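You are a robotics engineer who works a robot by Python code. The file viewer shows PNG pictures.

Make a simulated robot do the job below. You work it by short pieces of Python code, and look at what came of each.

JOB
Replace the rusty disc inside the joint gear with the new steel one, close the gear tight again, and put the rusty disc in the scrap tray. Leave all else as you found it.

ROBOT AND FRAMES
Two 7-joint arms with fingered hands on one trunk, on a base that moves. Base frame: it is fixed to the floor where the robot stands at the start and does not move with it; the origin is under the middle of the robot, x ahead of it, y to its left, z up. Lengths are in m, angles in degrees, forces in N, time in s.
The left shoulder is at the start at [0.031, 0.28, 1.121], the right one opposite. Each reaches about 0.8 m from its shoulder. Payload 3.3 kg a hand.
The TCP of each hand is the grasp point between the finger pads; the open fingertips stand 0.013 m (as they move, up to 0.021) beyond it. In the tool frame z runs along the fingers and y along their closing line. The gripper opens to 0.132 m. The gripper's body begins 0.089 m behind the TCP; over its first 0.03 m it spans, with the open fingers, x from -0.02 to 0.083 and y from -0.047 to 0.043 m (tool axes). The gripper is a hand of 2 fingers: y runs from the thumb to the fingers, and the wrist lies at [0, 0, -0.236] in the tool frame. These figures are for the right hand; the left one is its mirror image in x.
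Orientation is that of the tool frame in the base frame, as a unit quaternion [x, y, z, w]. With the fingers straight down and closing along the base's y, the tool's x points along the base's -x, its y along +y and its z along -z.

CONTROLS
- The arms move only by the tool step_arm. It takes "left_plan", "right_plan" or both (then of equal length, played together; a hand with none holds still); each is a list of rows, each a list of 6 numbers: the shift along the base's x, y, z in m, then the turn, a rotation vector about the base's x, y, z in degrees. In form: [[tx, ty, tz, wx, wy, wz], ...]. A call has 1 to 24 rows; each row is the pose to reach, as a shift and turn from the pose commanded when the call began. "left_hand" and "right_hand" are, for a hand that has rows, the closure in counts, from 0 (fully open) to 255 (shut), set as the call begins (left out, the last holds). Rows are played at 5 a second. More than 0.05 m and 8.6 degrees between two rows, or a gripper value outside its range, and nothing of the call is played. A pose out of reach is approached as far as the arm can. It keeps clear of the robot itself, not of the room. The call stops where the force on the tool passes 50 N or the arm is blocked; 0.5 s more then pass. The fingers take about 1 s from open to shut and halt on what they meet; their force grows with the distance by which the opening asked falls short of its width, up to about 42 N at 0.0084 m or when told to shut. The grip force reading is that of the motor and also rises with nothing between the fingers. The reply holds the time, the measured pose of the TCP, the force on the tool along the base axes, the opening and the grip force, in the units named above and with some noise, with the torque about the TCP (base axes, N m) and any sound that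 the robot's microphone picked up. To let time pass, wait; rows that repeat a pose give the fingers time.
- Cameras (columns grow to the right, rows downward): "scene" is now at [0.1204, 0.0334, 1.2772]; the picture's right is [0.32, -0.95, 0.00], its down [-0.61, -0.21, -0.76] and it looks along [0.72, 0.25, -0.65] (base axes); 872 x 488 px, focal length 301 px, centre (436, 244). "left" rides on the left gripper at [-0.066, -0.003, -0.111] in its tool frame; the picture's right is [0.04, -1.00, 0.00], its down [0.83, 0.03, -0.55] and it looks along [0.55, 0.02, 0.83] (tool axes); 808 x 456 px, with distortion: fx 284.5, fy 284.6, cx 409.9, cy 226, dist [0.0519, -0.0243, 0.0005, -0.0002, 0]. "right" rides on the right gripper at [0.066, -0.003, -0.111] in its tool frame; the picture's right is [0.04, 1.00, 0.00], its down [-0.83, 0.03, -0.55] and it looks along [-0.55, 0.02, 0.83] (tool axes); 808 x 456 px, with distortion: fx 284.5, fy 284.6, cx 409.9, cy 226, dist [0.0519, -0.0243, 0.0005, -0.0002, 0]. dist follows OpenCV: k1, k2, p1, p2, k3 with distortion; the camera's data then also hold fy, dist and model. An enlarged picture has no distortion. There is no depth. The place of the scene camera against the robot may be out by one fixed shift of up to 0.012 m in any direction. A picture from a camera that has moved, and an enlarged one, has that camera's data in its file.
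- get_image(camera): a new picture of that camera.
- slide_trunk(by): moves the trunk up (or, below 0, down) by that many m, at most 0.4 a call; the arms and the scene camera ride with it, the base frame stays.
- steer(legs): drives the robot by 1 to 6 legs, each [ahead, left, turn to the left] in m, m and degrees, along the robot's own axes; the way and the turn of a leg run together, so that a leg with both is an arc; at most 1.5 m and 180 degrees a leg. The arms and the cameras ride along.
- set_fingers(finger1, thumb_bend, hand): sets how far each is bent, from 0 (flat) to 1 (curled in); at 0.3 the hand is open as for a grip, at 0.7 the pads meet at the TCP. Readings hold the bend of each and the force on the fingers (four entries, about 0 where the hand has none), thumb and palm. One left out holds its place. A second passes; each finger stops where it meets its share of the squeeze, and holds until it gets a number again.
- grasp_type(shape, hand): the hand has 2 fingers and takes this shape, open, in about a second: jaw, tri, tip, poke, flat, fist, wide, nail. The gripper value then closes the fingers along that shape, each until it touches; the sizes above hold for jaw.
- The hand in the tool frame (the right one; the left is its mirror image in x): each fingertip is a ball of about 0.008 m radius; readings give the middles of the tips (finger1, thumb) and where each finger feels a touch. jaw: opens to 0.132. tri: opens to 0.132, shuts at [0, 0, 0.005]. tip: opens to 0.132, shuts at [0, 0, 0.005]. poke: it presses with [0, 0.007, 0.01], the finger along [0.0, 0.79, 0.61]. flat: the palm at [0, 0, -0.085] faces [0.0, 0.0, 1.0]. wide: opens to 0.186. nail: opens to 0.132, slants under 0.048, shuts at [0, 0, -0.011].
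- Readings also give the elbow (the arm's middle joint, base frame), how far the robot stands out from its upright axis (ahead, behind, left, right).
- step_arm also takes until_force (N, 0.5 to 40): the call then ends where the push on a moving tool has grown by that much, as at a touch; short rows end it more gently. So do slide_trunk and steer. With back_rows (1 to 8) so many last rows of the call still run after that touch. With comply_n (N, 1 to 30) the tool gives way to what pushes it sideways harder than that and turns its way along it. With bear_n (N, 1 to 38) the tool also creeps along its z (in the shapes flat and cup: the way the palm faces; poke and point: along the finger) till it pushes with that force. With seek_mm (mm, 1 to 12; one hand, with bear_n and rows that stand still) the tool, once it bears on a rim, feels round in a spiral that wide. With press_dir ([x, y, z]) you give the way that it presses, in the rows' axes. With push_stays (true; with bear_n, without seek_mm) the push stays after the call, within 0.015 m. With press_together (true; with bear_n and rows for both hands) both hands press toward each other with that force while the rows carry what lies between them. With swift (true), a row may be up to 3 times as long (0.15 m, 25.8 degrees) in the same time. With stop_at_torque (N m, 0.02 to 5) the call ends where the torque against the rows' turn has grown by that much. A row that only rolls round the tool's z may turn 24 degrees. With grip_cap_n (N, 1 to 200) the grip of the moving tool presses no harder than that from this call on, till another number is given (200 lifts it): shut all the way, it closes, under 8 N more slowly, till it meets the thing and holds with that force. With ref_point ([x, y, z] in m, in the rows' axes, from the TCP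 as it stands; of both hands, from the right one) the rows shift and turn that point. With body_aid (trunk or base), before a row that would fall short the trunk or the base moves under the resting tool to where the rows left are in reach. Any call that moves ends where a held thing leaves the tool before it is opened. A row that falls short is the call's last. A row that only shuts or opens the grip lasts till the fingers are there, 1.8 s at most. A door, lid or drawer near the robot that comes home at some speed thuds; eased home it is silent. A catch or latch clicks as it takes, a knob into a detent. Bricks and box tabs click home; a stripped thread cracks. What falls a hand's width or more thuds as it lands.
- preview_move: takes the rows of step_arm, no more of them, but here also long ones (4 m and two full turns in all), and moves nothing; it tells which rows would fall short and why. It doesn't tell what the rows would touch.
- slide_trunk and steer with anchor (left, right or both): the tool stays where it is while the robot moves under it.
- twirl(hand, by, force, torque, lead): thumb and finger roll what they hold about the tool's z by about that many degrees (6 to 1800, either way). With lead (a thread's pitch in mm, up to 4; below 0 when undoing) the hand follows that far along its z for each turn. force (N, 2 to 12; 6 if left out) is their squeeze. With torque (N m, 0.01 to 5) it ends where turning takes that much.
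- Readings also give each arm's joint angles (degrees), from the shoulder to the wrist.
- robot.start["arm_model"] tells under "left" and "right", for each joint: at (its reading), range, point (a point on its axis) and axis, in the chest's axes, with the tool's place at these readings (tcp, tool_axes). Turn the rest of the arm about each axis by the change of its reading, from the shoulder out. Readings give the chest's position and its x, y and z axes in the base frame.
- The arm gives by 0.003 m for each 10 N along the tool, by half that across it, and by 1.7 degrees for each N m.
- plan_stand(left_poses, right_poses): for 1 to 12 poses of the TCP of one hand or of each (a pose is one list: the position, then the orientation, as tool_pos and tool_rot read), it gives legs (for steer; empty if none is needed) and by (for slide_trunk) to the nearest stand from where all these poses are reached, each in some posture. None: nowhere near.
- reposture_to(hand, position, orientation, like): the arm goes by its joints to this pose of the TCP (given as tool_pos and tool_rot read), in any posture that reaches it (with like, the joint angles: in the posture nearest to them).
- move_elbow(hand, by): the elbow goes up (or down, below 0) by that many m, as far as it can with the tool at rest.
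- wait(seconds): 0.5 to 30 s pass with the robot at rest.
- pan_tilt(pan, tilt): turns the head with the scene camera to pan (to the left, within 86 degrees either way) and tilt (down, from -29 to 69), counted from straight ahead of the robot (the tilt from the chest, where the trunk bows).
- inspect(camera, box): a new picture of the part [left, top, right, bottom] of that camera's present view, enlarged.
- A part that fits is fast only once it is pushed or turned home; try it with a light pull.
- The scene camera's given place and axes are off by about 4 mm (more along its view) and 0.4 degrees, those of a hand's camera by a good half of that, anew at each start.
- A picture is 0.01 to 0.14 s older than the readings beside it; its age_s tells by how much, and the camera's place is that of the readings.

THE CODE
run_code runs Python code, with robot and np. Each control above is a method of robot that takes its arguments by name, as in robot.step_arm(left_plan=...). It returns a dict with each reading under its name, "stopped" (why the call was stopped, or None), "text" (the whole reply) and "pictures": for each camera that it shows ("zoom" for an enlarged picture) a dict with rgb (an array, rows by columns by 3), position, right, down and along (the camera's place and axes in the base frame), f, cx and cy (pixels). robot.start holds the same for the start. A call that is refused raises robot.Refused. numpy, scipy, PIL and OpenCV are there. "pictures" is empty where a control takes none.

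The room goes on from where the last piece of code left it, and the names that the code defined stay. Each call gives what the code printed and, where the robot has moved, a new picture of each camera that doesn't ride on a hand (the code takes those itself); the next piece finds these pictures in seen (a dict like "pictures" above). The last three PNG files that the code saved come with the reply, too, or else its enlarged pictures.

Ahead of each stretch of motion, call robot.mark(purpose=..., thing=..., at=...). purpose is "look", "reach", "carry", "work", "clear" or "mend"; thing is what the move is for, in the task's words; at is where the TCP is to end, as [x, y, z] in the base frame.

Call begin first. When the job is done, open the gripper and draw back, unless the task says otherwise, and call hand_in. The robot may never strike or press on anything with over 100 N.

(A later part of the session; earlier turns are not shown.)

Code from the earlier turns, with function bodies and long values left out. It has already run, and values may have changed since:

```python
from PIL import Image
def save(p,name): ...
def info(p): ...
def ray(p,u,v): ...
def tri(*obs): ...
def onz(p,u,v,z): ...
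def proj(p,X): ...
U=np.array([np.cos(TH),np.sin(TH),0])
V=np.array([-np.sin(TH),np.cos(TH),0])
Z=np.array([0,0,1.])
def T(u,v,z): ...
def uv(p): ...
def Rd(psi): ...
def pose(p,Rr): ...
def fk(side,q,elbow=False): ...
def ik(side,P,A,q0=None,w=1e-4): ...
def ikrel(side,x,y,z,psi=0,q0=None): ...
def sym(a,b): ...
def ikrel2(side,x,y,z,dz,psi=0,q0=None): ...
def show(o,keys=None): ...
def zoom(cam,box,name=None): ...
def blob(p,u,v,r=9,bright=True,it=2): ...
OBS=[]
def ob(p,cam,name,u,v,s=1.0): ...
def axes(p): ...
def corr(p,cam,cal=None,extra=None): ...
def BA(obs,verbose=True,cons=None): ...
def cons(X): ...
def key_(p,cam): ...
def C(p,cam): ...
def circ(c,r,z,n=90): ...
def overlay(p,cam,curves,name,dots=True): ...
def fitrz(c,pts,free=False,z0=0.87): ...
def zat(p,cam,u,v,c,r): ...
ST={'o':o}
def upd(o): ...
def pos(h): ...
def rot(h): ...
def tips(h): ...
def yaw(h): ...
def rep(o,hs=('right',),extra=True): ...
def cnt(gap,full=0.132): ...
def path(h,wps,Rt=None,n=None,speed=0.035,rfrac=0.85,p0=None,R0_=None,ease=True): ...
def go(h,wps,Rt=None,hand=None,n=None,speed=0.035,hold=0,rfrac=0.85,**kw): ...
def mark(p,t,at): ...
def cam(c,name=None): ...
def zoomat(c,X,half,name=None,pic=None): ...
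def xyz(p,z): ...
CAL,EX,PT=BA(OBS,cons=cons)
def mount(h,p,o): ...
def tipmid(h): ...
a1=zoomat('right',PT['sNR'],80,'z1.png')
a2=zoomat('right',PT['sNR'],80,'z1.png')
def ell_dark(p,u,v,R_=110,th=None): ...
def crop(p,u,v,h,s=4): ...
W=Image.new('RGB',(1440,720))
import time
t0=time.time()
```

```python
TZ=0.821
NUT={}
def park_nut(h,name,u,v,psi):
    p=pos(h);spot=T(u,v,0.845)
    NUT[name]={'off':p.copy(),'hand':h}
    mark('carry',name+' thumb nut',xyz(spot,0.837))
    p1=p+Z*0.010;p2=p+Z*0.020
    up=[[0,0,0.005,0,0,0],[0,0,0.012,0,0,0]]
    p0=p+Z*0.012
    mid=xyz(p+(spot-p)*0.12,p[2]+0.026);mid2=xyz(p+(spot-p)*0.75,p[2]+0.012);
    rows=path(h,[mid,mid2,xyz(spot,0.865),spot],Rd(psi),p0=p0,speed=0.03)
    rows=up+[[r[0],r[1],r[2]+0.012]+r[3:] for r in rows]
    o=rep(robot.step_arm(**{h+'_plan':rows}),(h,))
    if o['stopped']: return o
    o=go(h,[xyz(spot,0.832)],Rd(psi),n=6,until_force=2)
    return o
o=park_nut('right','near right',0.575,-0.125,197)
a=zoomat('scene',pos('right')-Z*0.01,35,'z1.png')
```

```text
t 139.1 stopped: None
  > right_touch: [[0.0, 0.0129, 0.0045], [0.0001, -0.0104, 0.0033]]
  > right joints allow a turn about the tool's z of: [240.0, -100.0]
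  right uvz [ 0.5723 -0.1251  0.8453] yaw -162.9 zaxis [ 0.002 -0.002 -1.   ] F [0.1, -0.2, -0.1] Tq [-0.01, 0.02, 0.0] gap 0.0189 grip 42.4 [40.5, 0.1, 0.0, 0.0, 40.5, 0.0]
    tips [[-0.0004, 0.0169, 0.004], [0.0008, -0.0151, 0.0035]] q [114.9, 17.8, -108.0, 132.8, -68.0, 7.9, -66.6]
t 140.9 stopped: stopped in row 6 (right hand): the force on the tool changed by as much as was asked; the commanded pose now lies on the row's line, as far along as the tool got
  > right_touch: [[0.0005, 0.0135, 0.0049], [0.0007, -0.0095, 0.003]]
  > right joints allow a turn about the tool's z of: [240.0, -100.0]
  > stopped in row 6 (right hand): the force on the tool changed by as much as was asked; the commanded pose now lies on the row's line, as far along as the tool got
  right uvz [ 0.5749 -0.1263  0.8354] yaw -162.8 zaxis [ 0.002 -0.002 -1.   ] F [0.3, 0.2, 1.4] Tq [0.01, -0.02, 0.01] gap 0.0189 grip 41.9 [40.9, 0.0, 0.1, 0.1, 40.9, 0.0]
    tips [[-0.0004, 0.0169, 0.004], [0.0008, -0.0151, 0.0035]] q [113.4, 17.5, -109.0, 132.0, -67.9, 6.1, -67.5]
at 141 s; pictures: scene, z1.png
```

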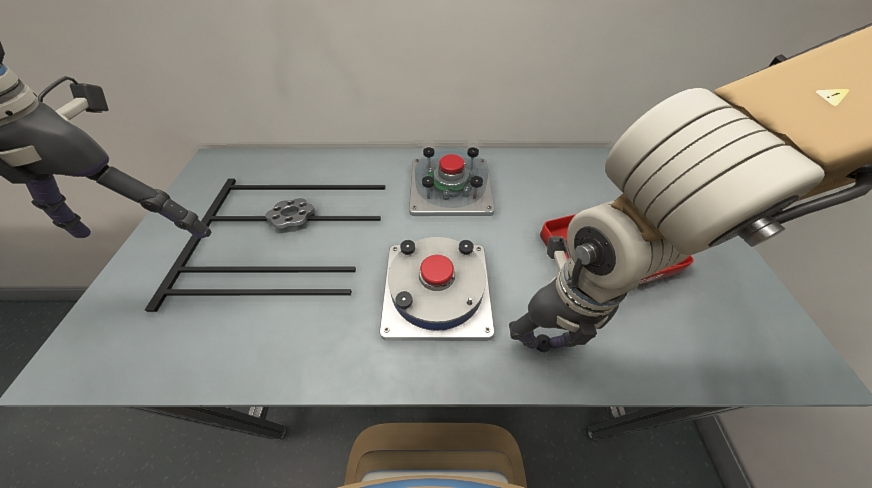

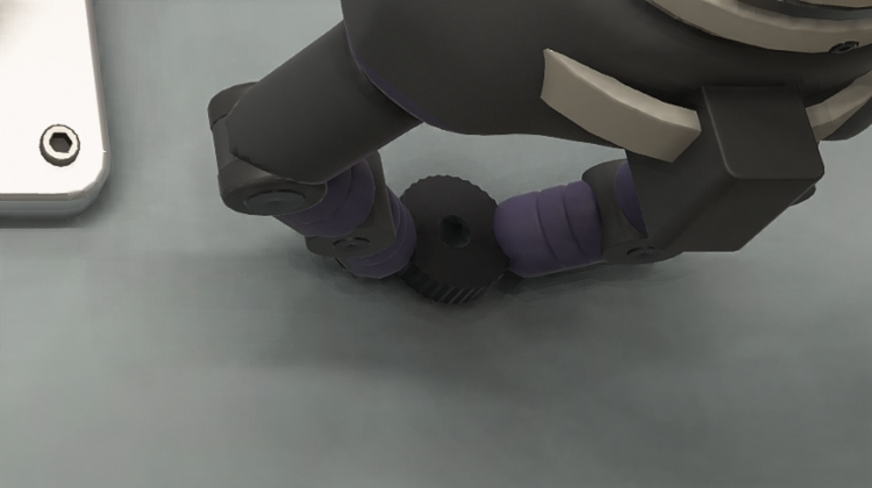

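```python
def release_up(h,thing,gap=0.042,dz=0.035,full=0.132):
    mark('clear',thing,pos(h)+Z*dz)
    rows=[[0,0,0,0,0,0]]*2+[[0,0,dz*k,0,0,0] for k in (0.15,0.55,1.0)]
    return rep(robot.step_arm(**{h+'_plan':rows,h+'_hand':cnt(gap,full)}),(h,),False)
def to_nut(h,name,stud,psi,via=None):
    tgt=xyz(stud,0.8822);p=pos(h)
    mark('reach',name+' thumb nut of the joint gear',tgt)
    w=[xyz(p+(tgt-p)*0.25,0.912),xyz(p+(tgt-p)*0.8,0.922),xyz(tgt,0.903)] if via is None else via+[xyz(tgt,0.903)]
    o=go(h,w,Rd(psi),hand=cnt(0.042),rfrac=0.9)
    return o
def down_nut(h,stud,psi):
    tgt=xyz(stud,0.8822)
    return go(h,[xyz(tgt,0.894),tgt],Rd(psi),n=4,until_force=6)
NUT['near right']['spot']=pos('right').copy()
release_up('right','near right thumb nut')
off=U*0.0008
o=to_nut('right','far right',PT['sFR']+off,107)
a=zoomat('right',PT['sFR'],90,'z1.png')
b=zoomat('scene',NUT['near right']['spot']-Z*0.005,25,'z2.png')
uu,vv=blob(a,*proj(C(a,'right'),PT['sFR']),14);print(uu,vv,uv(onz(C(a,'right'),uu,vv,0.8791)),uv(PT['sFR']))
```

```text
t 143.3 stopped: None
  > right joints allow a turn about the tool's z of: [240.0, -100.0]
  right uvz [ 0.5751 -0.125   0.8704] yaw -163.2 zaxis [-0.002  0.    -1.   ] F [0.1, -0.3, -0.7] Tq [0.0, 0.0, -0.05] gap 0.0411 grip 0.1 [0.0, 0.0, 0.0, 0.0, 0.0, 0.0]
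t 147.8 stopped: None
  > right joints allow a turn about the tool's z of: [180.0, -170.0]
  right uvz [ 0.7126 -0.021   0.9031] yaw 107.0 zaxis [-0.002  0.003 -1.   ] F [-0.3, -0.1, -0.6] Tq [0.0, -0.01, -0.02] gap 0.0411 grip 0.1 [0.0, 0.0, 0.0, 0.1, 0.1, 0.0]
    tips [[0.0, 0.0283, 0.0047], [-0.0001, -0.0289, 0.0046]] q [120.9, -5.8, -115.5, 78.1, -67.5, 33.0, -5.6]
398.820819112628 221.8037542662116 [ 0.7129 -0.0216  0.8791] [ 0.712  -0.0204  0.8792]
at 148 s; pictures: scene, z1.png, z2.png
```

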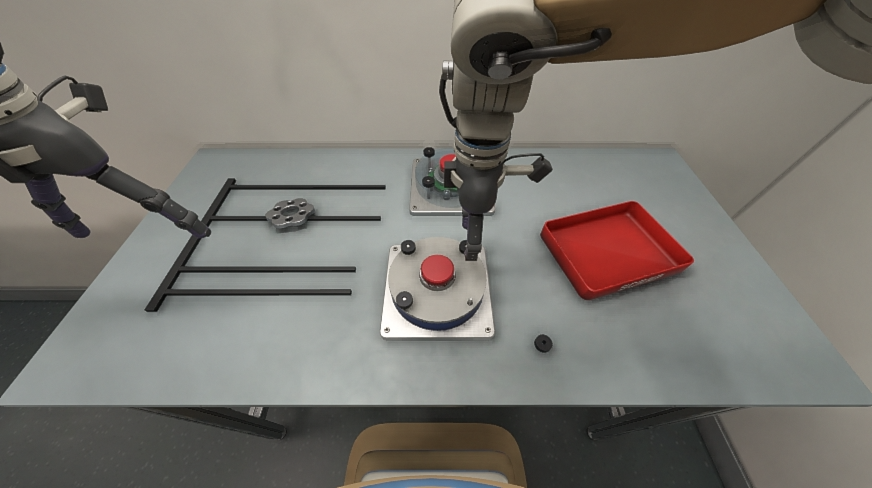

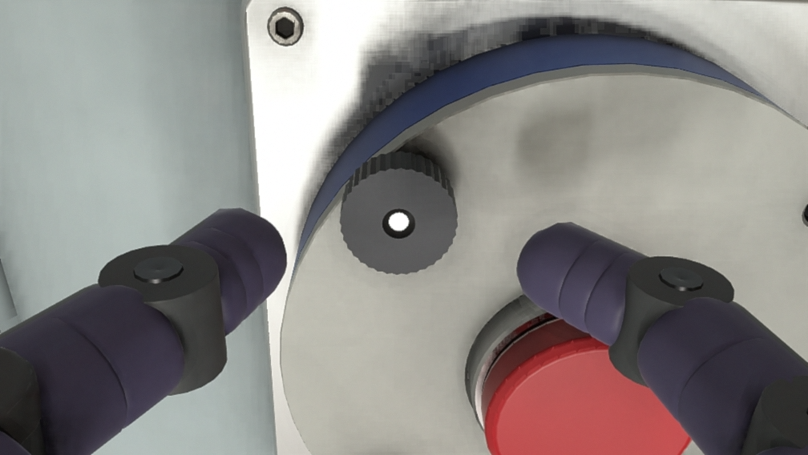

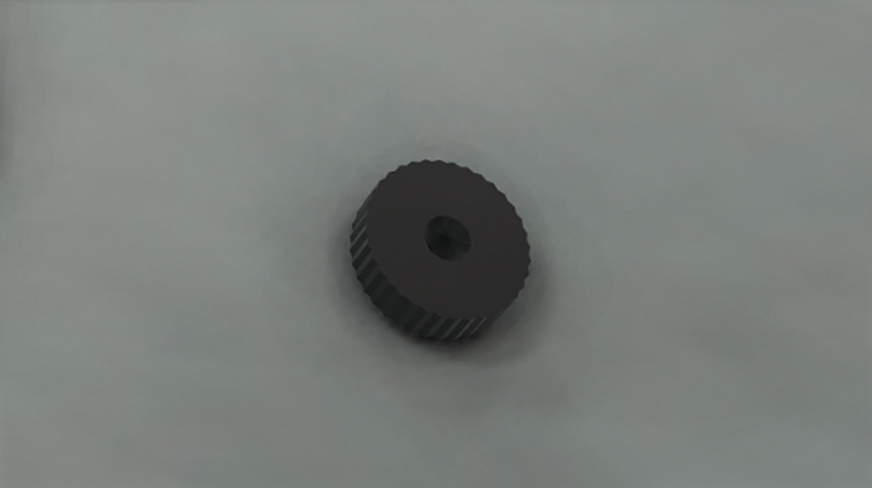

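```python
ob(a,'right','sFR',uu,vv,1.0)
def undo(h,name):
    mark('work',name+' thumb nut: undo',pos(h)+Z*0.005)
    tot=0
    for i in range(3):
        o=rep(robot.twirl(hand=h,by=-1800,force=8,lead=-1.0),(h,))
        tot+=o.get('fingers rolled',0)
        if o['stopped']: break
    print('total',tot);return o
o=down_nut('right',T(0.7128,-0.0207,0),107)
if not o['stopped']:
    o=undo('right','far right')
a=zoomat('right',pos('right'),80,'z1.png')
```

```text
t 149.1 stopped: None
  > right joints allow a turn about the tool's z of: [180.0, -150.0]
  right uvz [ 0.7136 -0.0203  0.8821] yaw 107.0 zaxis [-0.001 -0.008 -1.   ] F [-0.2, -1.0, 0.0] Tq [0.0, 0.03, 0.02] gap 0.0411 grip 0.0 [0.0, 0.0, 0.1, 0.1, 0.0, 0.0]
    tips [[0.0, 0.0283, 0.0047], [-0.0001, -0.0289, 0.0046]] q [118.4, -6.4, -116.4, 78.0, -66.6, 30.5, -5.0]
t 212.6 stopped: None
  > left_mean force: [0.26, -0.05, -0.07]
  > right_mean force: [-0.4, 0.12, -0.02]
  > fingers rolled: -850.0
  > strokes: 8
  right uvz [ 0.7132 -0.0193  0.884 ] yaw -122.8 zaxis [-0.002 -0.013 -1.   ] F [-0.6, 0.3, 0.4] Tq [-0.02, 0.0, 0.04] gap 0.0277 grip 0.0 [0.1, 0.1, 0.1, 0.0, 0.0, 0.1]
    tips [[-0.0002, 0.0223, 0.005], [-0.0004, -0.0216, 0.0051]] q [125.2, -9.7, -127.5, 81.2, -51.7, 37.5, -127.0]
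t 266.7 stopped: it has come off its thread and is still held
  > right_touch: [[0.0, 0.0119, 0.005], [0.0001, -0.0113, 0.0036]]
  > fingers rolled: -750.0
  > strokes: 5
  > stopped: it has come off its thread and is still held
  right uvz [ 0.7128 -0.0189  0.89  ] yaw -92.3 zaxis [-0.002 -0.028 -1.   ] F [-0.3, 0.3, -0.3] Tq [0.0, -0.03, 0.0] gap 0.0202 grip 7.9 [7.0, 0.0, 0.0, 0.1, 6.9, 0.1]
    tips [[0.0, 0.0176, 0.0053], [0.0, -0.0171, 0.0039]] q [126.8, -10.9, -128.8, 80.8, -50.7, 39.6, -156.9]
total -1600.0
at 267 s; pictures: scene, z1.png
```

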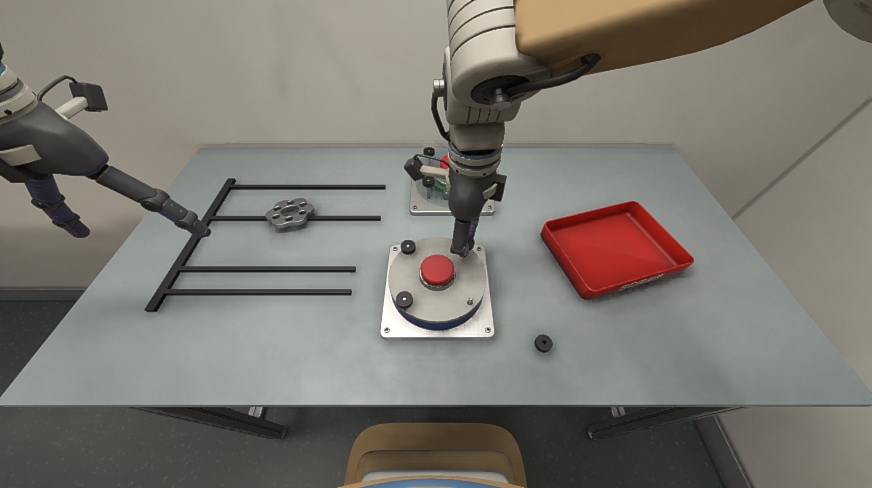

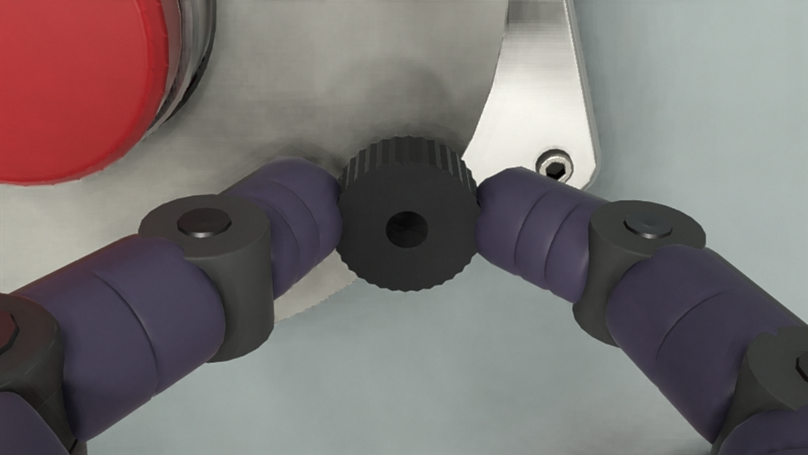

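```python
o=park_nut('right','far right',0.635,-0.125,197)
a=zoomat('right',pos('right'),80,'z1.png')
```

```text
t 270.4 stopped: None
  > right_touch: [[0.001, 0.0134, 0.0042], [0.0, -0.0101, 0.0029]]
  > right joints allow a turn about the tool's z of: [250.0, -90.0]
  right uvz [ 0.6369 -0.1259  0.8449] yaw -163.0 zaxis [ 0.001 -0.006 -1.   ] F [0.3, -1.1, -0.4] Tq [-0.02, 0.0, 0.05] gap 0.0206 grip 42.3 [38.7, 0.1, 0.1, 0.0, 38.6, 0.0]
    tips [[-0.0002, 0.0172, 0.0036], [-0.0001, -0.0149, 0.0021]] q [119.2, 15.9, -117.7, 117.4, -61.4, 13.4, -81.1]
t 272.3 stopped: stopped in row 6 (right hand): the force on the tool changed by as much as was asked; the commanded pose now lies on the row's line, as far along as the tool got
  > right_touch: [[-0.0002, 0.0123, 0.0043], [0.0006, -0.0098, 0.0027]]
  > right joints allow a turn about the tool's z of: [250.0, -90.0]
  > stopped in row 6 (right hand): the force on the tool changed by as much as was asked; the commanded pose now lies on the row's line, as far along as the tool got
  right uvz [ 0.6327 -0.1242  0.8319] yaw -163.0 zaxis [ 0.     0.002 -1.   ] F [0.2, 0.1, 0.4] Tq [-0.02, -0.02, 0.01] gap 0.0206 grip 42.2 [39.6, 0.0, 0.0, 0.0, 38.9, 0.0]
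    tips [[-0.0002, 0.0172, 0.0036], [-0.0001, -0.0149, 0.0021]] q [117.4, 15.9, -118.2, 117.6, -60.7, 11.3, -81.0]
at 272 s; pictures: scene, z1.png
```

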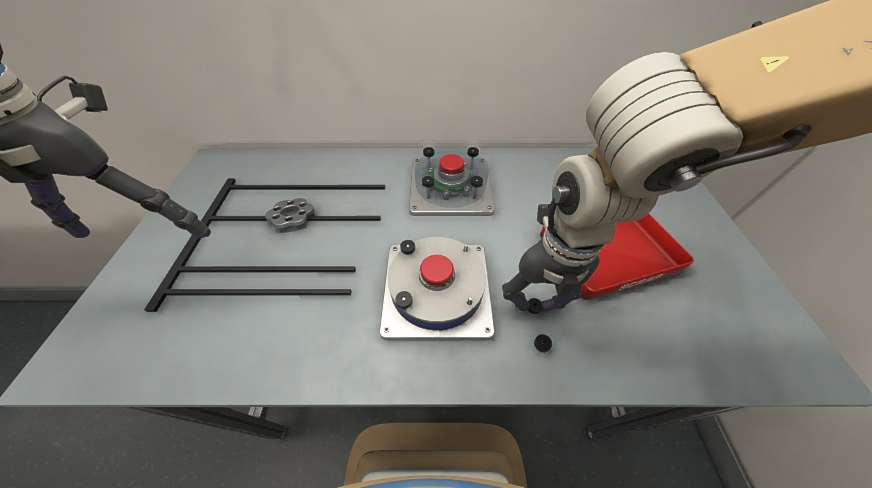

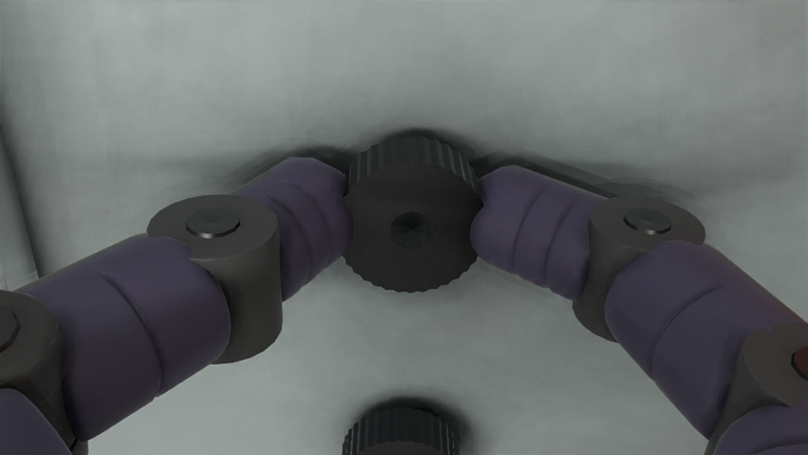

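```python
NUT['far right']['spot']=pos('right').copy()
p=pos('right');end=T(0.635,-0.18,0.95)
mark('clear','far right thumb nut',end)
rows=[[0,0,0,0,0,0]]*2+path('right',[p+Z*0.04,end],Rd(197),speed=0.03)
rep(robot.step_arm(right_plan=rows,right_hand=cnt(0.042)))
mark('reach','near left thumb nut of the joint gear',xyz(PT['sNL'],0.8822))
rep(robot.grasp_type(shape='tip',hand='left'),('left',))
tgt=xyz(PT['sNL'],0.903)+U*0.0008
o=go('left',[T(0.63,0.14,0.95),tgt+V*0.004+Z*0.012,tgt],Rd(17),hand=cnt(0.042),hold=1)
a=zoomat('left',PT['sNL'],90,'z1.png')
uu,vv=blob(a,*proj(C(a,'left'),PT['sNL']),14);print(uu,vv,uv(onz(C(a,'left'),uu,vv,0.8791)),uv(PT['sNL']))
b=zoomat('scene',NUT['far right']['spot']-Z*0.005-U*0.03,45,'z2.png')
```

```text
t 275.9 stopped: None
  > right joints allow a turn about the tool's z of: [260.0, -80.0]
  right uvz [ 0.6359 -0.1795  0.9512] yaw -163.0 zaxis [ 0.     0.002 -1.   ] F [0.7, -0.4, 0.4] Tq [0.01, 0.01, -0.04] gap 0.0413 grip 0.1 [0.0, 0.1, 0.0, 0.0, 0.0, 0.0]
    tips [[0.0003, 0.0288, 0.0047], [-0.0001, -0.0286, 0.0058]] q [134.8, 28.7, -112.9, 120.5, -70.0, 30.3, -90.1]
t 276.8 stopped: None
  left uvz [0.6591 0.3921 0.9807] yaw 17.2 zaxis [ 0.  0. -1.] F [0.0, 0.3, 1.0] Tq [-0.01, -0.03, 0.04] gap 0.1321 grip 0.1 [0.0, 0.0, 0.1, 0.0, 0.1, 0.0]
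    tips [[-0.0001, 0.0739, 0.0048], [0.0008, -0.0747, 0.0051]] q [143.8, 46.0, -126.4, 107.9, -83.5, 32.4, -127.4]
t 280.6 stopped: None
  > left joints allow a turn about the tool's z of: [110.0, -250.0]
  left uvz [0.6179 0.0725 0.9045] yaw 17.2 zaxis [-0.002  0.    -1.   ] F [0.4, 0.1, 0.8] Tq [0.0, 0.01, -0.01] gap 0.0412 grip 0.0 [0.0, 0.0, 0.1, 0.0, 0.0, 0.1]
    tips [[0.0005, 0.0292, 0.0056], [0.0001, -0.0308, 0.0048]] q [126.7, -2.5, -108.9, 104.8, -61.4, 27.5, -71.3]
406.755905511811 230.04724409448818 [0.6176 0.0714 0.8791] [0.6183 0.0722 0.8791]
at 281 s; pictures: scene, z1.png, z2.png
```

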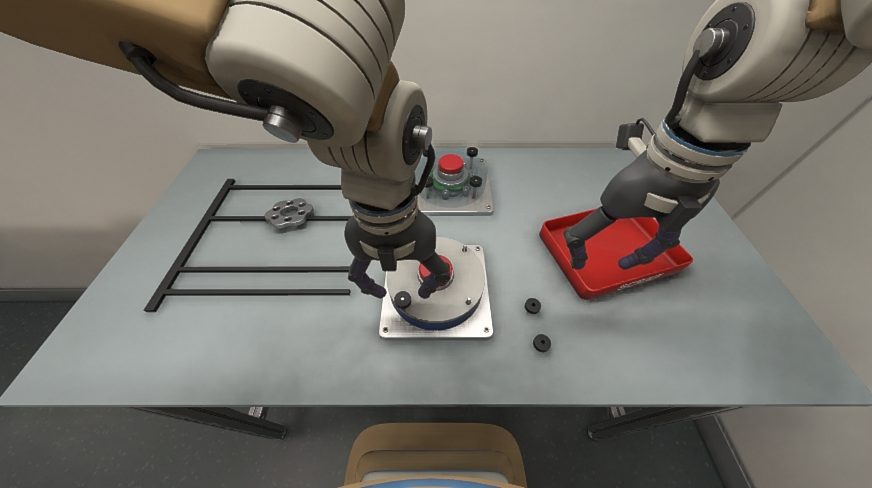

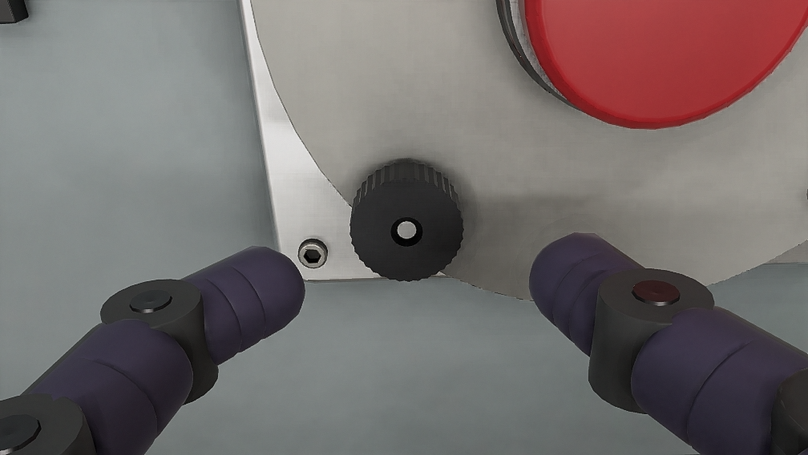

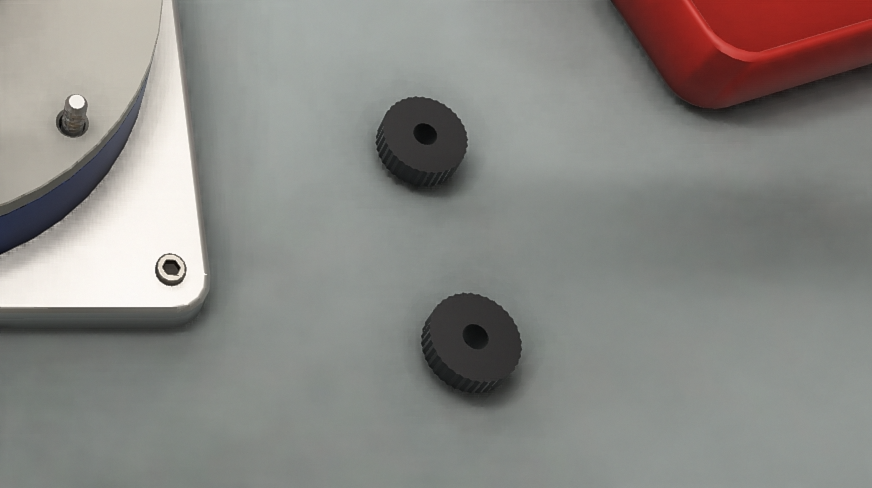

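```python
ob(a,'left','sNL',uu,vv,1.0);ob(a,'left','bNL',313,254,1.5)
nS=b
o=down_nut('left',T(0.6185,0.0722,0),17)
if not o['stopped']:
    o=undo('left','near left')
a=zoomat('left',pos('left'),80,'z1.png')
```

```text
t 281.9 stopped: None
  > left joints allow a turn about the tool's z of: [110.0, -250.0]
  left uvz [0.619  0.0707 0.8811] yaw 16.7 zaxis [-0.006  0.003 -1.   ] F [0.7, -0.6, -0.1] Tq [-0.03, 0.0, 0.03] gap 0.0412 grip 0.1 [0.1, 0.0, 0.1, 0.0, 0.0, 0.1]
    tips [[0.0005, 0.0292, 0.0056], [0.0001, -0.0308, 0.0048]] q [123.6, -3.6, -110.7, 104.6, -60.3, 24.2, -71.6]
t 350.9 stopped: None
  > left_mean force: [-0.12, -0.07, -0.23]
  > right_mean force: [0.04, -0.08, 0.0]
  > fingers rolled: -770.0
  > strokes: 9
  left uvz [0.6189 0.0735 0.8836] yaw -112.6 zaxis [-0.013  0.002 -1.   ] F [-0.5, -0.7, -0.6] Tq [-0.03, 0.02, -0.02] gap 0.0275 grip 0.0 [0.1, 0.0, 0.0, 0.1, 0.0, 0.1]
    tips [[-0.0001, 0.0217, 0.0054], [0.0001, -0.0233, 0.0053]] q [109.5, -0.8, -94.6, 100.6, -81.9, 16.1, 152.1]
t 406.0 stopped: it has come off its thread and is still held
  > left_touch: [[-0.0001, 0.0127, 0.0049], [0.0005, -0.0108, 0.0051]]
  > fingers rolled: -720.0
  > strokes: 5
  > stopped: it has come off its thread and is still held
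  left uvz [0.62   0.0723 0.8921] yaw -112.6 zaxis [-0.026 -0.004 -1.   ] F [0.2, 0.1, -0.1] Tq [0.0, -0.01, 0.0] gap 0.019 grip 7.9 [7.0, 0.0, 0.0, 0.1, 7.1, 0.1]
    tips [[-0.0007, 0.0163, 0.0053], [0.0004, -0.0182, 0.0044]] q [112.8, -0.9, -97.7, 100.6, -77.9, 19.4, 152.4]
total -1490.0
at 406 s; pictures: scene, z1.png
```

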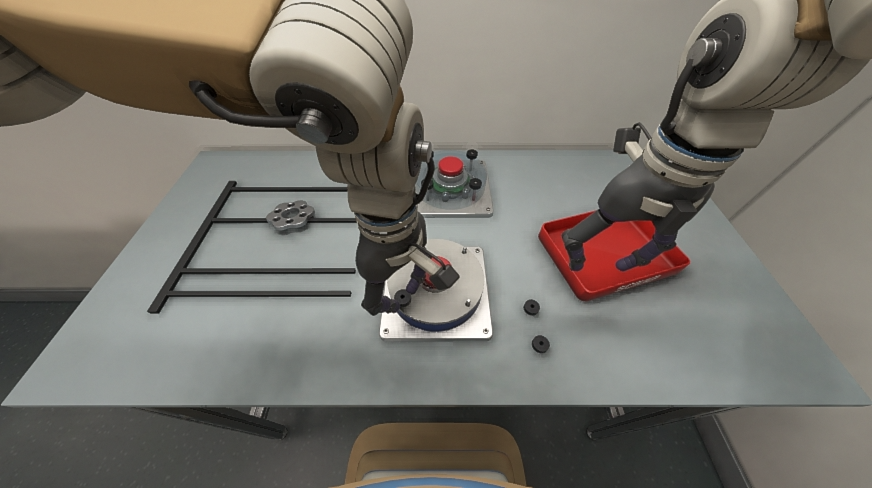

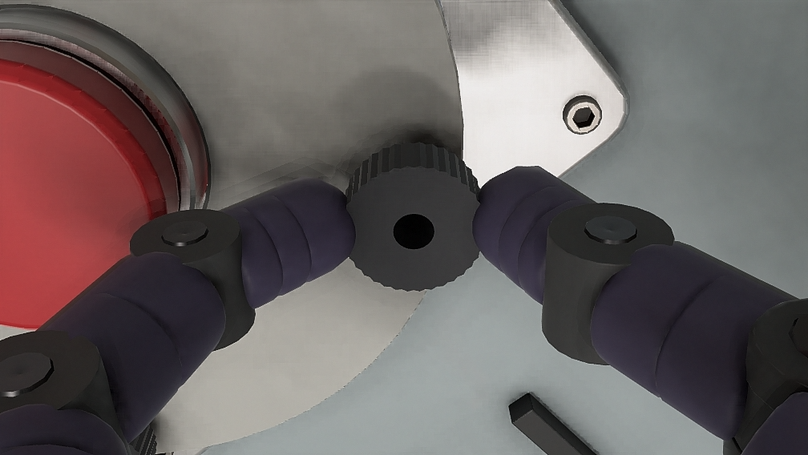

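```python
o=park_nut('left','near left',0.567,0.172,197)
if o['stopped'] and 'as much as was asked' in o['stopped'] and pos('left')[2]<0.84:
    NUT['near left']['spot']=pos('left').copy()
    release_up('left','near left thumb nut')
    o=to_nut('left','far left',PT['sFL']+U*0.0005,107)
    a=zoomat('left',PT['sFL'],90,'z1.png')
    uu,vv=blob(a,*proj(C(a,'left'),PT['sFL']),14);print(uu,vv,uv(onz(C(a,'left'),uu,vv,0.8791)),uv(PT['sFL']))
```

```text
t 409.6 stopped: None
  > left_touch: [[-0.0004, 0.0132, 0.0042], [0.0, -0.0097, 0.0031]]
  > left joints allow a turn about the tool's z of: [280.0, -50.0]
  left uvz [0.5673 0.1727 0.8432] yaw -162.9 zaxis [-0.003 -0.004 -1.   ] F [-0.2, 0.7, -0.6] Tq [-0.03, 0.02, -0.02] gap 0.0198 grip 41.9 [40.4, 0.0, 0.0, 0.1, 40.4, 0.0]
    tips [[-0.0004, 0.0174, 0.0041], [0.0001, -0.0147, 0.0031]] q [114.4, 14.6, -109.3, 131.8, -66.0, 6.8, 115.0]
t 411.5 stopped: stopped in row 6 (left hand): the force on the tool changed by as much as was asked; the commanded pose now lies on the row's line, as far along as the tool got
  > left_touch: [[-0.0006, 0.0128, 0.0041], [0.0004, -0.0102, 0.0034]]
  > left joints allow a turn about the tool's z of: [280.0, -50.0]
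  > stopped in row 6 (left hand): the force on the tool changed by as much as was asked; the commanded pose now lies on the row's line, as far along as the tool got
  left uvz [0.5658 0.17   0.8351] yaw -163.0 zaxis [ 0.004 -0.003 -1.   ] F [0.5, 0.2, -0.5] Tq [0.01, 0.01, 0.02] gap 0.0206 grip 42.0 [41.3, 0.0, 0.0, 0.1, 41.1, 0.0]
    tips [[-0.0004, 0.0174, 0.0041], [0.0001, -0.0147, 0.0031]] q [113.1, 13.8, -110.0, 131.8, -66.0, 4.7, 115.5]
t 413.7 stopped: None
  > left joints allow a turn about the tool's z of: [280.0, -50.0]
  left uvz [0.5652 0.1711 0.8702] yaw -163.0 zaxis [ 0.004 -0.003 -1.   ] F [0.3, 0.3, 0.6] Tq [0.01, 0.04, 0.01] gap 0.0411 grip 0.0 [0.0, 0.0, 0.0, 0.1, 0.0, 0.0]
t 418.3 stopped: None
  > left joints allow a turn about the tool's z of: [80.0, -180.0]
  left uvz [0.7127 0.0733 0.9019] yaw 106.7 zaxis [ 0.004  0.001 -1.   ] F [0.4, -0.4, -0.2] Tq [0.0, -0.01, 0.0] gap 0.0411 grip 0.0 [0.0, 0.0, 0.1, 0.1, 0.0, 0.0]
    tips [[0.0, 0.0287, 0.0056], [0.0, -0.0298, 0.0052]] q [123.1, -8.7, -121.0, 78.8, -60.1, 35.7, -1.7]
422.44690265486724 229.38938053097345 [0.7153 0.0722 0.8791] [0.7114 0.0728 0.8791]
at 418 s; pictures: scene, z1.png
```

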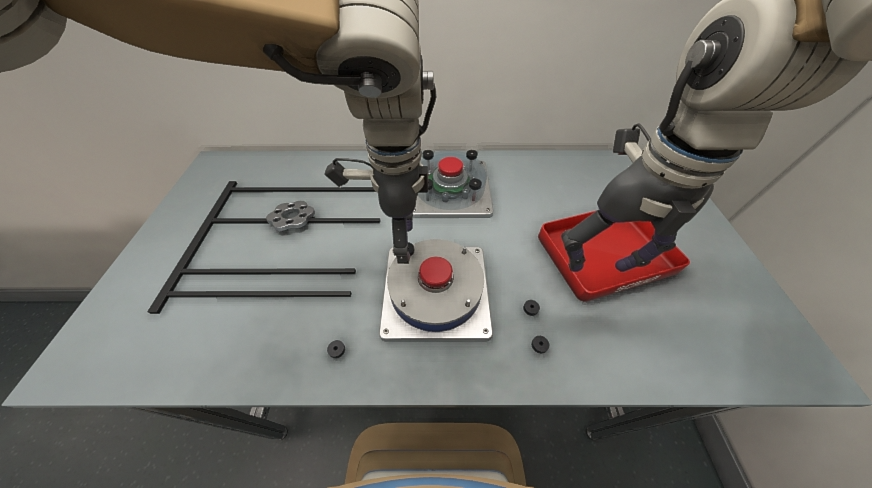

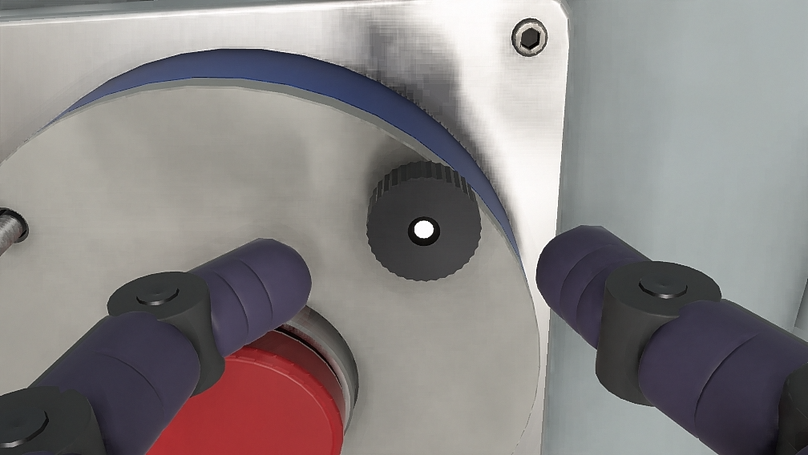

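```python
ob(a,'left','sFL',uu,vv,1.0);ob(a,'left','bFL',530,37,1.5)
CAL,EX,PT=BA(OBS,cons=cons)
q=C(a,'left');print(proj(q,tips('left')),proj(q,PT['sFL']))
```

```text
cost 17.591684902076512 n 293
scene [ 0.7692 -3.3218  5.6659] [-0.1093 -0.1735 -0.1153]
right [-0.4147  0.1665  1.6403] [ 0.0128 -0.0766 -0.0864]
left [-2.0725 -0.2267 -1.2807] [ 0.0124 -0.1664  0.0786]
shift [ 5.0809 -2.7993  2.264 ]
bFL [0.7404 0.1009 0.8347] [0.4 0.4 1.5]
bFR [ 0.7414 -0.0476  0.8347] [0.7 0.5 1.5]
bNL [0.592  0.0998 0.8347] [0.4 0.4 1.5]
bNR [ 0.5928 -0.0483  0.8347] [0.5 0.4 1.5]
h0 [0.8046 0.306  0.8408] [2.3 2.5 2.5]
h1 [0.8239 0.287  0.8376] [2.5 2.5 2.6]
h2 [0.8506 0.2951 0.8329] [2.7 2.7 2.7]
h3 [0.856  0.3218 0.8323] [2.7 2.9 2.7]
h4 [0.837  0.3408 0.835 ] [2.5 2.9 2.7]
h5 [0.81   0.3327 0.8399] [2.3 2.7 2.6]
mFL [0.9636 0.0447 0.8792] [1.7 0.9 1.8]
mFR [ 0.9641 -0.0489  0.8792] [1.8 0.7 1.8]
mNL [0.8698 0.044  0.8792] [1.3 0.7 1.8]
mNR [ 0.8704 -0.0494  0.8792] [1.4 0.6 1.8]
r1 [0.6588 0.1667 0.8283] [0.7 0.8 1.6]
r2 [0.7028 0.1668 0.8284] [0.7 0.8 1.6]
r3 [0.8212 0.1376 0.8284] [1.6 1.2 1.7]
r4 [0.9109 0.1381 0.8284] [1.9 1.4 1.7]
sFL [0.7129 0.0733 0.8786] [0.4 0.3 1.4]
sFR [ 0.7132 -0.0203  0.8788] [0.4 0.3 1.5]
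sNL [0.6193 0.0727 0.8787] [0.3 0.3 1.4]
sNR [ 0.6199 -0.0208  0.8787] [0.3 0.3 1.5]
tc [0.493  0.606  0.8195] [1.  3.5 2.9]
[[270.394  275.7708]
 [582.5512 265.4701]] [421.9241 229.4394]
at 418 s; pictures: none, as the robot has not moved
```

```python
G=np.mean([PT['s'+k] for k in('NR','FR','FL','NL')],0);print(uv(G))
o=down_nut('left',PT['sFL'],107)
if not o['stopped']:
    o=undo('left','far left')
a=zoomat('left',pos('left'),80,'z1.png')
```

```text
[0.6663 0.0262 0.8787]
t 419.7 stopped: None
  > left joints allow a turn about the tool's z of: [70.0, -180.0]
  left uvz [0.7141 0.0749 0.8837] yaw 107.2 zaxis [-0.004  0.002 -1.   ] F [0.1, 0.1, -0.2] Tq [-0.02, 0.0, 0.01] gap 0.0411 grip 0.0 [0.0, 0.0, 0.1, 0.0, 0.0, 0.0]
    tips [[0.0, 0.0287, 0.0056], [0.0, -0.0298, 0.0052]] q [120.3, -8.7, -121.9, 78.5, -59.2, 33.7, -1.4]
t 494.0 stopped: None
  > left_mean force: [0.2, 0.23, 0.01]
  > right_mean force: [0.07, 0.06, 0.12]
  > fingers rolled: -1060.0
  > strokes: 7
  left uvz [0.7145 0.0724 0.8845] yaw -92.3 zaxis [-0.011 -0.001 -1.   ] F [-0.2, 0.1, 0.0] Tq [-0.01, 0.04, -0.01] gap 0.0291 grip 0.1 [0.1, 0.0, 0.0, 0.0, 0.0, 0.0]
    tips [[0.0004, 0.023, 0.0059], [-0.0002, -0.0244, 0.0053]] q [106.5, -6.4, -100.1, 68.4, -84.2, 17.5, 145.0]
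t 537.2 stopped: it has come off its thread and is still held
  > left_touch: [[-0.0001, 0.0116, 0.0045], [-0.0007, -0.0113, 0.0045]]
  > fingers rolled: -540.0
  > strokes: 4
  > stopped: it has come off its thread and is still held
  left uvz [0.7138 0.0733 0.8893] yaw -92.4 zaxis [-0.01  -0.003 -1.   ] F [0.0, -0.2, -1.1] Tq [-0.03, -0.03, 0.0] gap 0.0191 grip 8.2 [8.0, 0.0, 0.0, 0.0, 7.8, 0.0]
    tips [[0.0, 0.017, 0.0048], [-0.0006, -0.0169, 0.0043]] q [108.6, -6.4, -103.9, 70.2, -80.5, 20.8, 146.8]
total -1600.0
at 537 s; pictures: scene, z1.png
```

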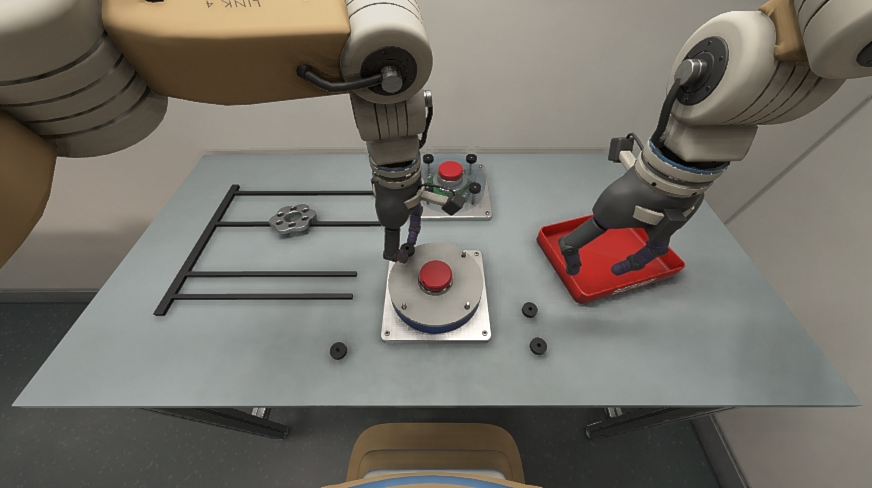

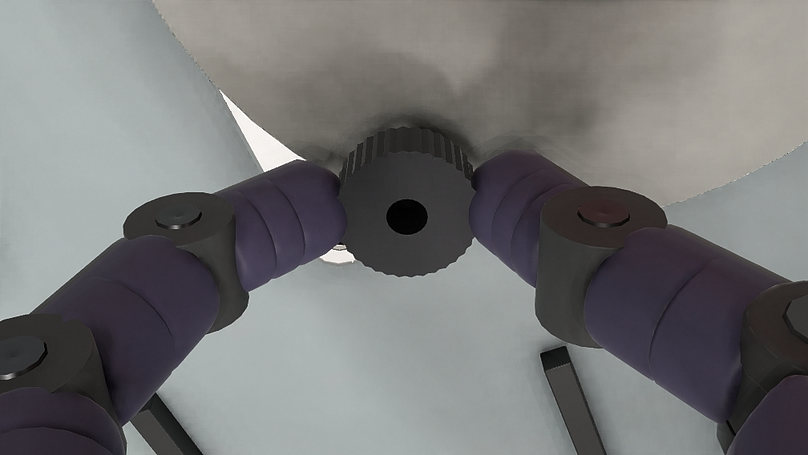

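```python
print(ST['o']['chest position'],ST['o']['trunk travel left (down, up)'])
o=park_nut('left','far left',0.615,0.172,197)
if o['stopped'] and 'as much as was asked' in o['stopped'] and pos('left')[2]<0.84:
    NUT['far left']['spot']=pos('left').copy()
    p=pos('left');end=T(0.63,0.15,0.925)
    mark('clear','far left thumb nut',end)
    rows=[[0,0,0,0,0,0]]*2+path('left',[p+Z*0.04,end],Rd(197),speed=0.03)
    rep(robot.step_arm(left_plan=rows,left_hand=cnt(0.042)),('left',))
    c1=zoomat('scene',xyz(G,0.86),60,'z1.png')
    c2=zoomat('left',xyz(G,0.86),130,'z2.png')
```

```text
[0.29, 0.1179, 1.1402] [-0.422, 0.339]
t 541.5 stopped: None
  > left_touch: [[0.0008, 0.0128, 0.0037], [0.0005, -0.0104, 0.0042]]
  > left joints allow a turn about the tool's z of: [280.0, -70.0]
  left uvz [0.6154 0.172  0.8454] yaw -162.5 zaxis [-0.006 -0.001 -1.   ] F [-0.6, -0.4, -0.5] Tq [0.02, -0.03, -0.02] gap 0.0191 grip 42.2 [39.2, 0.0, 0.0, 0.1, 39.3, 0.0]
    tips [[-0.0003, 0.0172, 0.0038], [0.0005, -0.0152, 0.0031]] q [115.5, 14.1, -115.8, 119.7, -62.0, 10.1, 103.1]
t 543.5 stopped: stopped in row 6 (left hand): the force on the tool changed by as much as was asked; the commanded pose now lies on the row's line, as far along as the tool got
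  > left_touch: [[-0.0006, 0.0131, 0.0038], [-0.0004, -0.0105, 0.0043]]
  > left joints allow a turn about the tool's z of: [280.0, -70.0]
  > stopped in row 6 (left hand): the force on the tool changed by as much as was asked; the commanded pose now lies on the row's line, as far along as the tool got
  left uvz [0.6135 0.1717 0.8326] yaw -163.1 zaxis [ 0.  0. -1.] F [-0.3, 1.2, 1.3] Tq [0.0, -0.02, 0.0] gap 0.0194 grip 42.0 [40.1, 0.0, 0.1, 0.1, 40.6, 0.0]
    tips [[-0.0003, 0.0172, 0.0038], [0.0007, -0.015, 0.0041]] q [113.7, 13.7, -116.6, 119.7, -61.6, 7.6, 102.8]
t 547.1 stopped: None
  > left joints allow a turn about the tool's z of: [280.0, -70.0]
  left uvz [0.6295 0.1506 0.925 ] yaw -163.1 zaxis [ 0.  0. -1.] F [0.0, -0.4, 0.1] Tq [0.0, -0.02, -0.02] gap 0.0432 grip 0.1 [0.0, 0.1, 0.1, 0.0, 0.1, 0.0]
    tips [[-0.0003, 0.0293, 0.0051], [0.0003, -0.0296, 0.0032]] q [124.9, 12.6, -108.1, 114.1, -67.2, 24.3, 101.1]
at 547 s; pictures: scene, z1.png, z2.png
```

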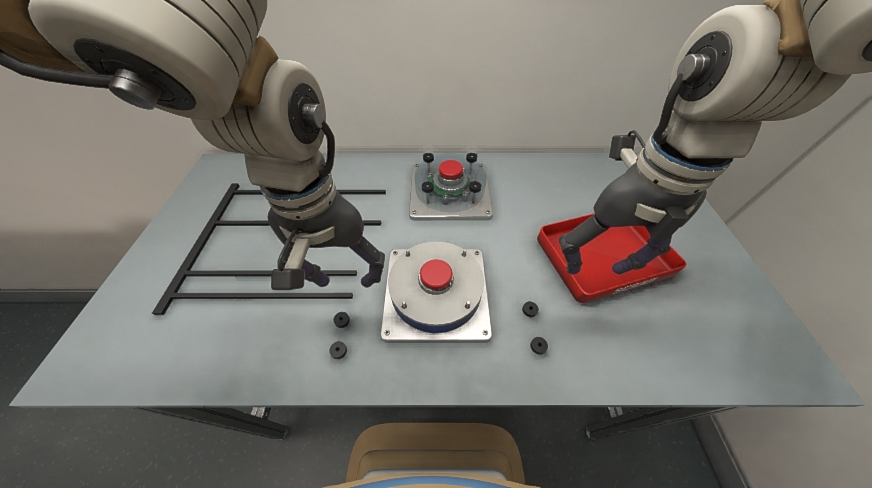

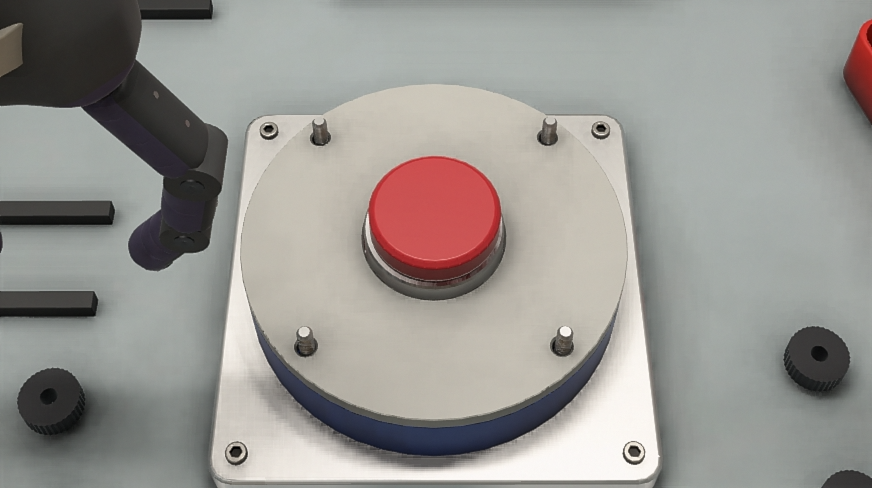

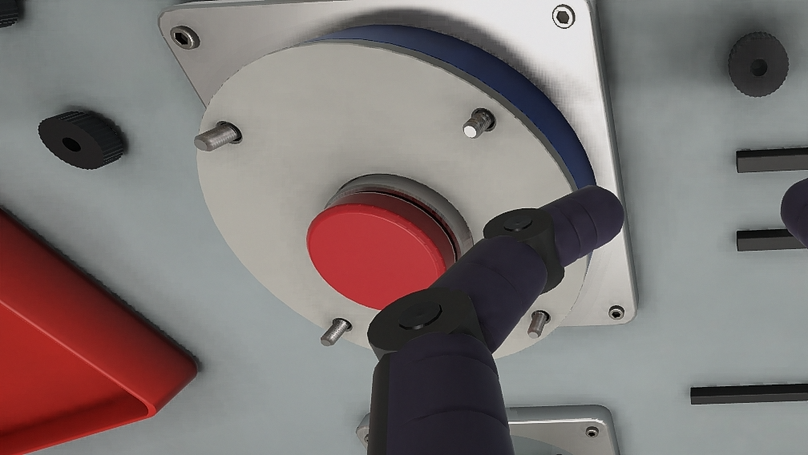

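```python
mark('reach','cover of the joint gear',xyz(G,0.865))
rep(robot.grasp_type(shape='wide',hand='left'),('left',))
o=go('left',[xyz(G,0.915)+V*0.02,xyz(G,0.895)],Rd(197),hand=cnt(0.17,0.186),hold=1)
c1=zoomat('scene',xyz(G,0.88),75,'z1.png')
c2=cam('left','z2.png')
c3=cam('right','z3.png')
```

```text
t 548.0 stopped: None
  left uvz [0.6298 0.1511 0.925 ] yaw -163.1 zaxis [ 0.  0. -1.] F [0.9, 0.7, -0.2] Tq [0.01, -0.01, 0.02] gap 0.1554 grip 0.0 [0.1, 0.0, 0.1, 0.0, 0.0, 0.0]
    tips [[0.0004, 0.1012, -0.0113], [-0.0004, -0.0984, -0.0108]] q [124.9, 12.7, -108.1, 114.1, -67.3, 24.3, 101.0]
t 549.8 stopped: None
  > left joints allow a turn about the tool's z of: [10.0, -80.0]
  left uvz [0.6665 0.0258 0.8964] yaw -163.1 zaxis [ 0.  0. -1.] F [-0.1, 0.1, -0.3] Tq [0.01, -0.03, -0.04] gap 0.1675 grip 0.0 [0.1, 0.0, 0.1, 0.0, 0.0, 0.1]
    tips [[0.0001, 0.0929, -0.0073], [-0.0008, -0.0934, -0.0084]] q [118.9, -13.6, -112.3, 80.3, -65.6, 29.8, 95.0]
at 550 s; pictures: scene, z1.png, z2.png, z3.png
```

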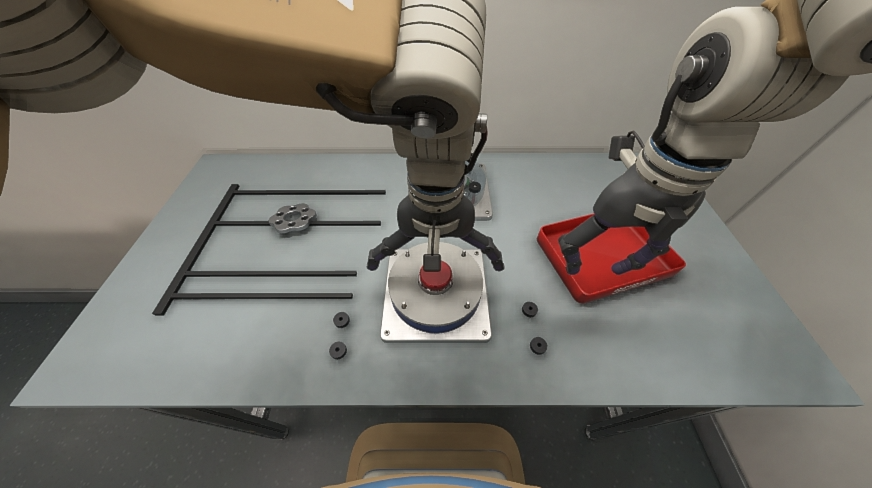

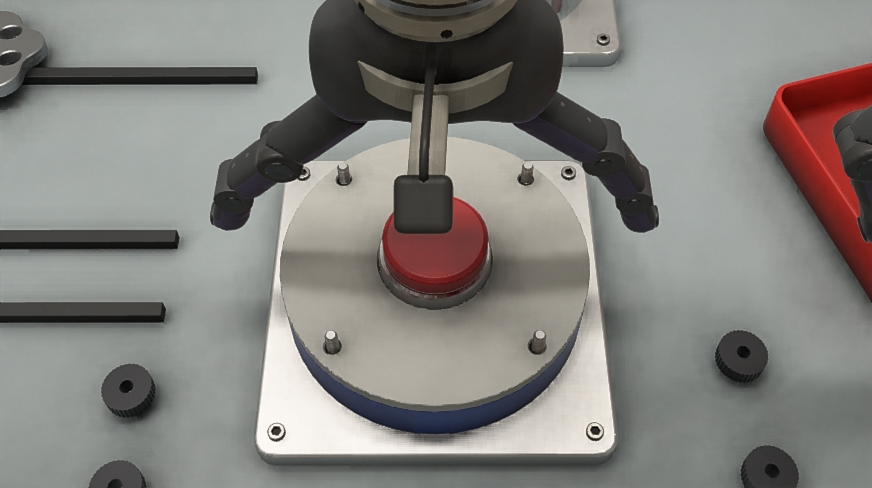

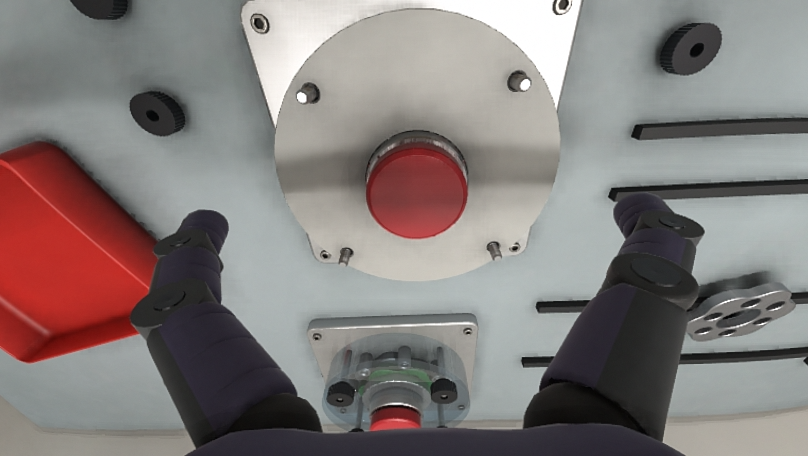

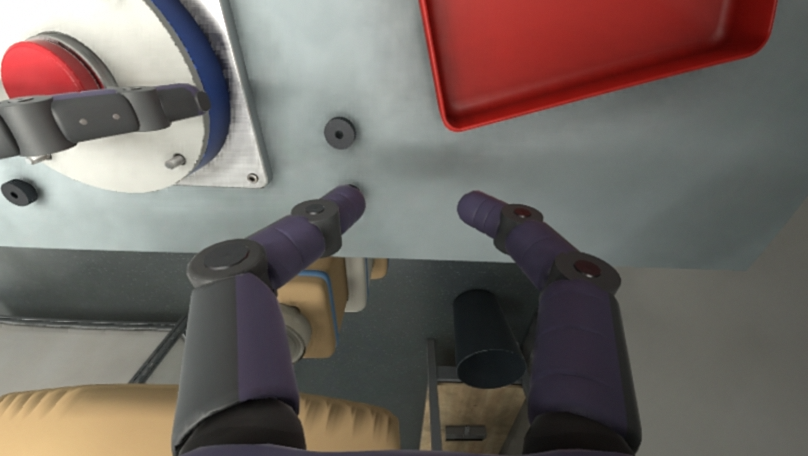

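```python
o=go('left',[xyz(G,0.875),xyz(G,0.8612)],Rd(197),hand=cnt(0.16,0.186),n=5,until_force=6)
print(uv(tips('left')[0]),uv(tips('left')[1]))
tR=T(0.666,-0.052,0.864)
c3=zoomat('right',tR,45,'z1.png')
c2=zoomat('left',T(0.666,0.104,0.864),45,'z2.png')
overlay(c3,'right',[circ(G,0.075,0.8665,400),circ(G,0.075,0.8605,400),tips('left')],'z1.png')
overlay(c2,'left',[circ(G,0.075,0.8665,400),circ(G,0.075,0.8605,400),tips('left')],'z2.png')
c1=zoomat('scene',xyz(G,0.86),50,'z3.png')
overlay(c1,'scene',[circ(G,0.075,0.8665,200),circ(G,0.075,0.8605,200),tips('left')],'z3.png')
```

```text
t 552.0 stopped: None
  > left joints allow a turn about the tool's z of: [20.0, -80.0]
  left uvz [0.6669 0.0273 0.861 ] yaw -163.1 zaxis [ 0.  0. -1.] F [-0.7, -0.1, 0.1] Tq [-0.01, 0.0, -0.01] gap 0.1602 grip 0.0 [0.1, 0.0, 0.0, 0.0, 0.0, 0.0]
    tips [[-0.0003, 0.0873, -0.0032], [0.0002, -0.0894, -0.0044]] q [114.1, -14.0, -114.3, 80.4, -63.8, 25.2, 95.5]
[ 0.6665 -0.06    0.8642] [0.6673 0.1167 0.8654]
at 552 s; pictures: scene, z1.png, z2.png, z3.png
```

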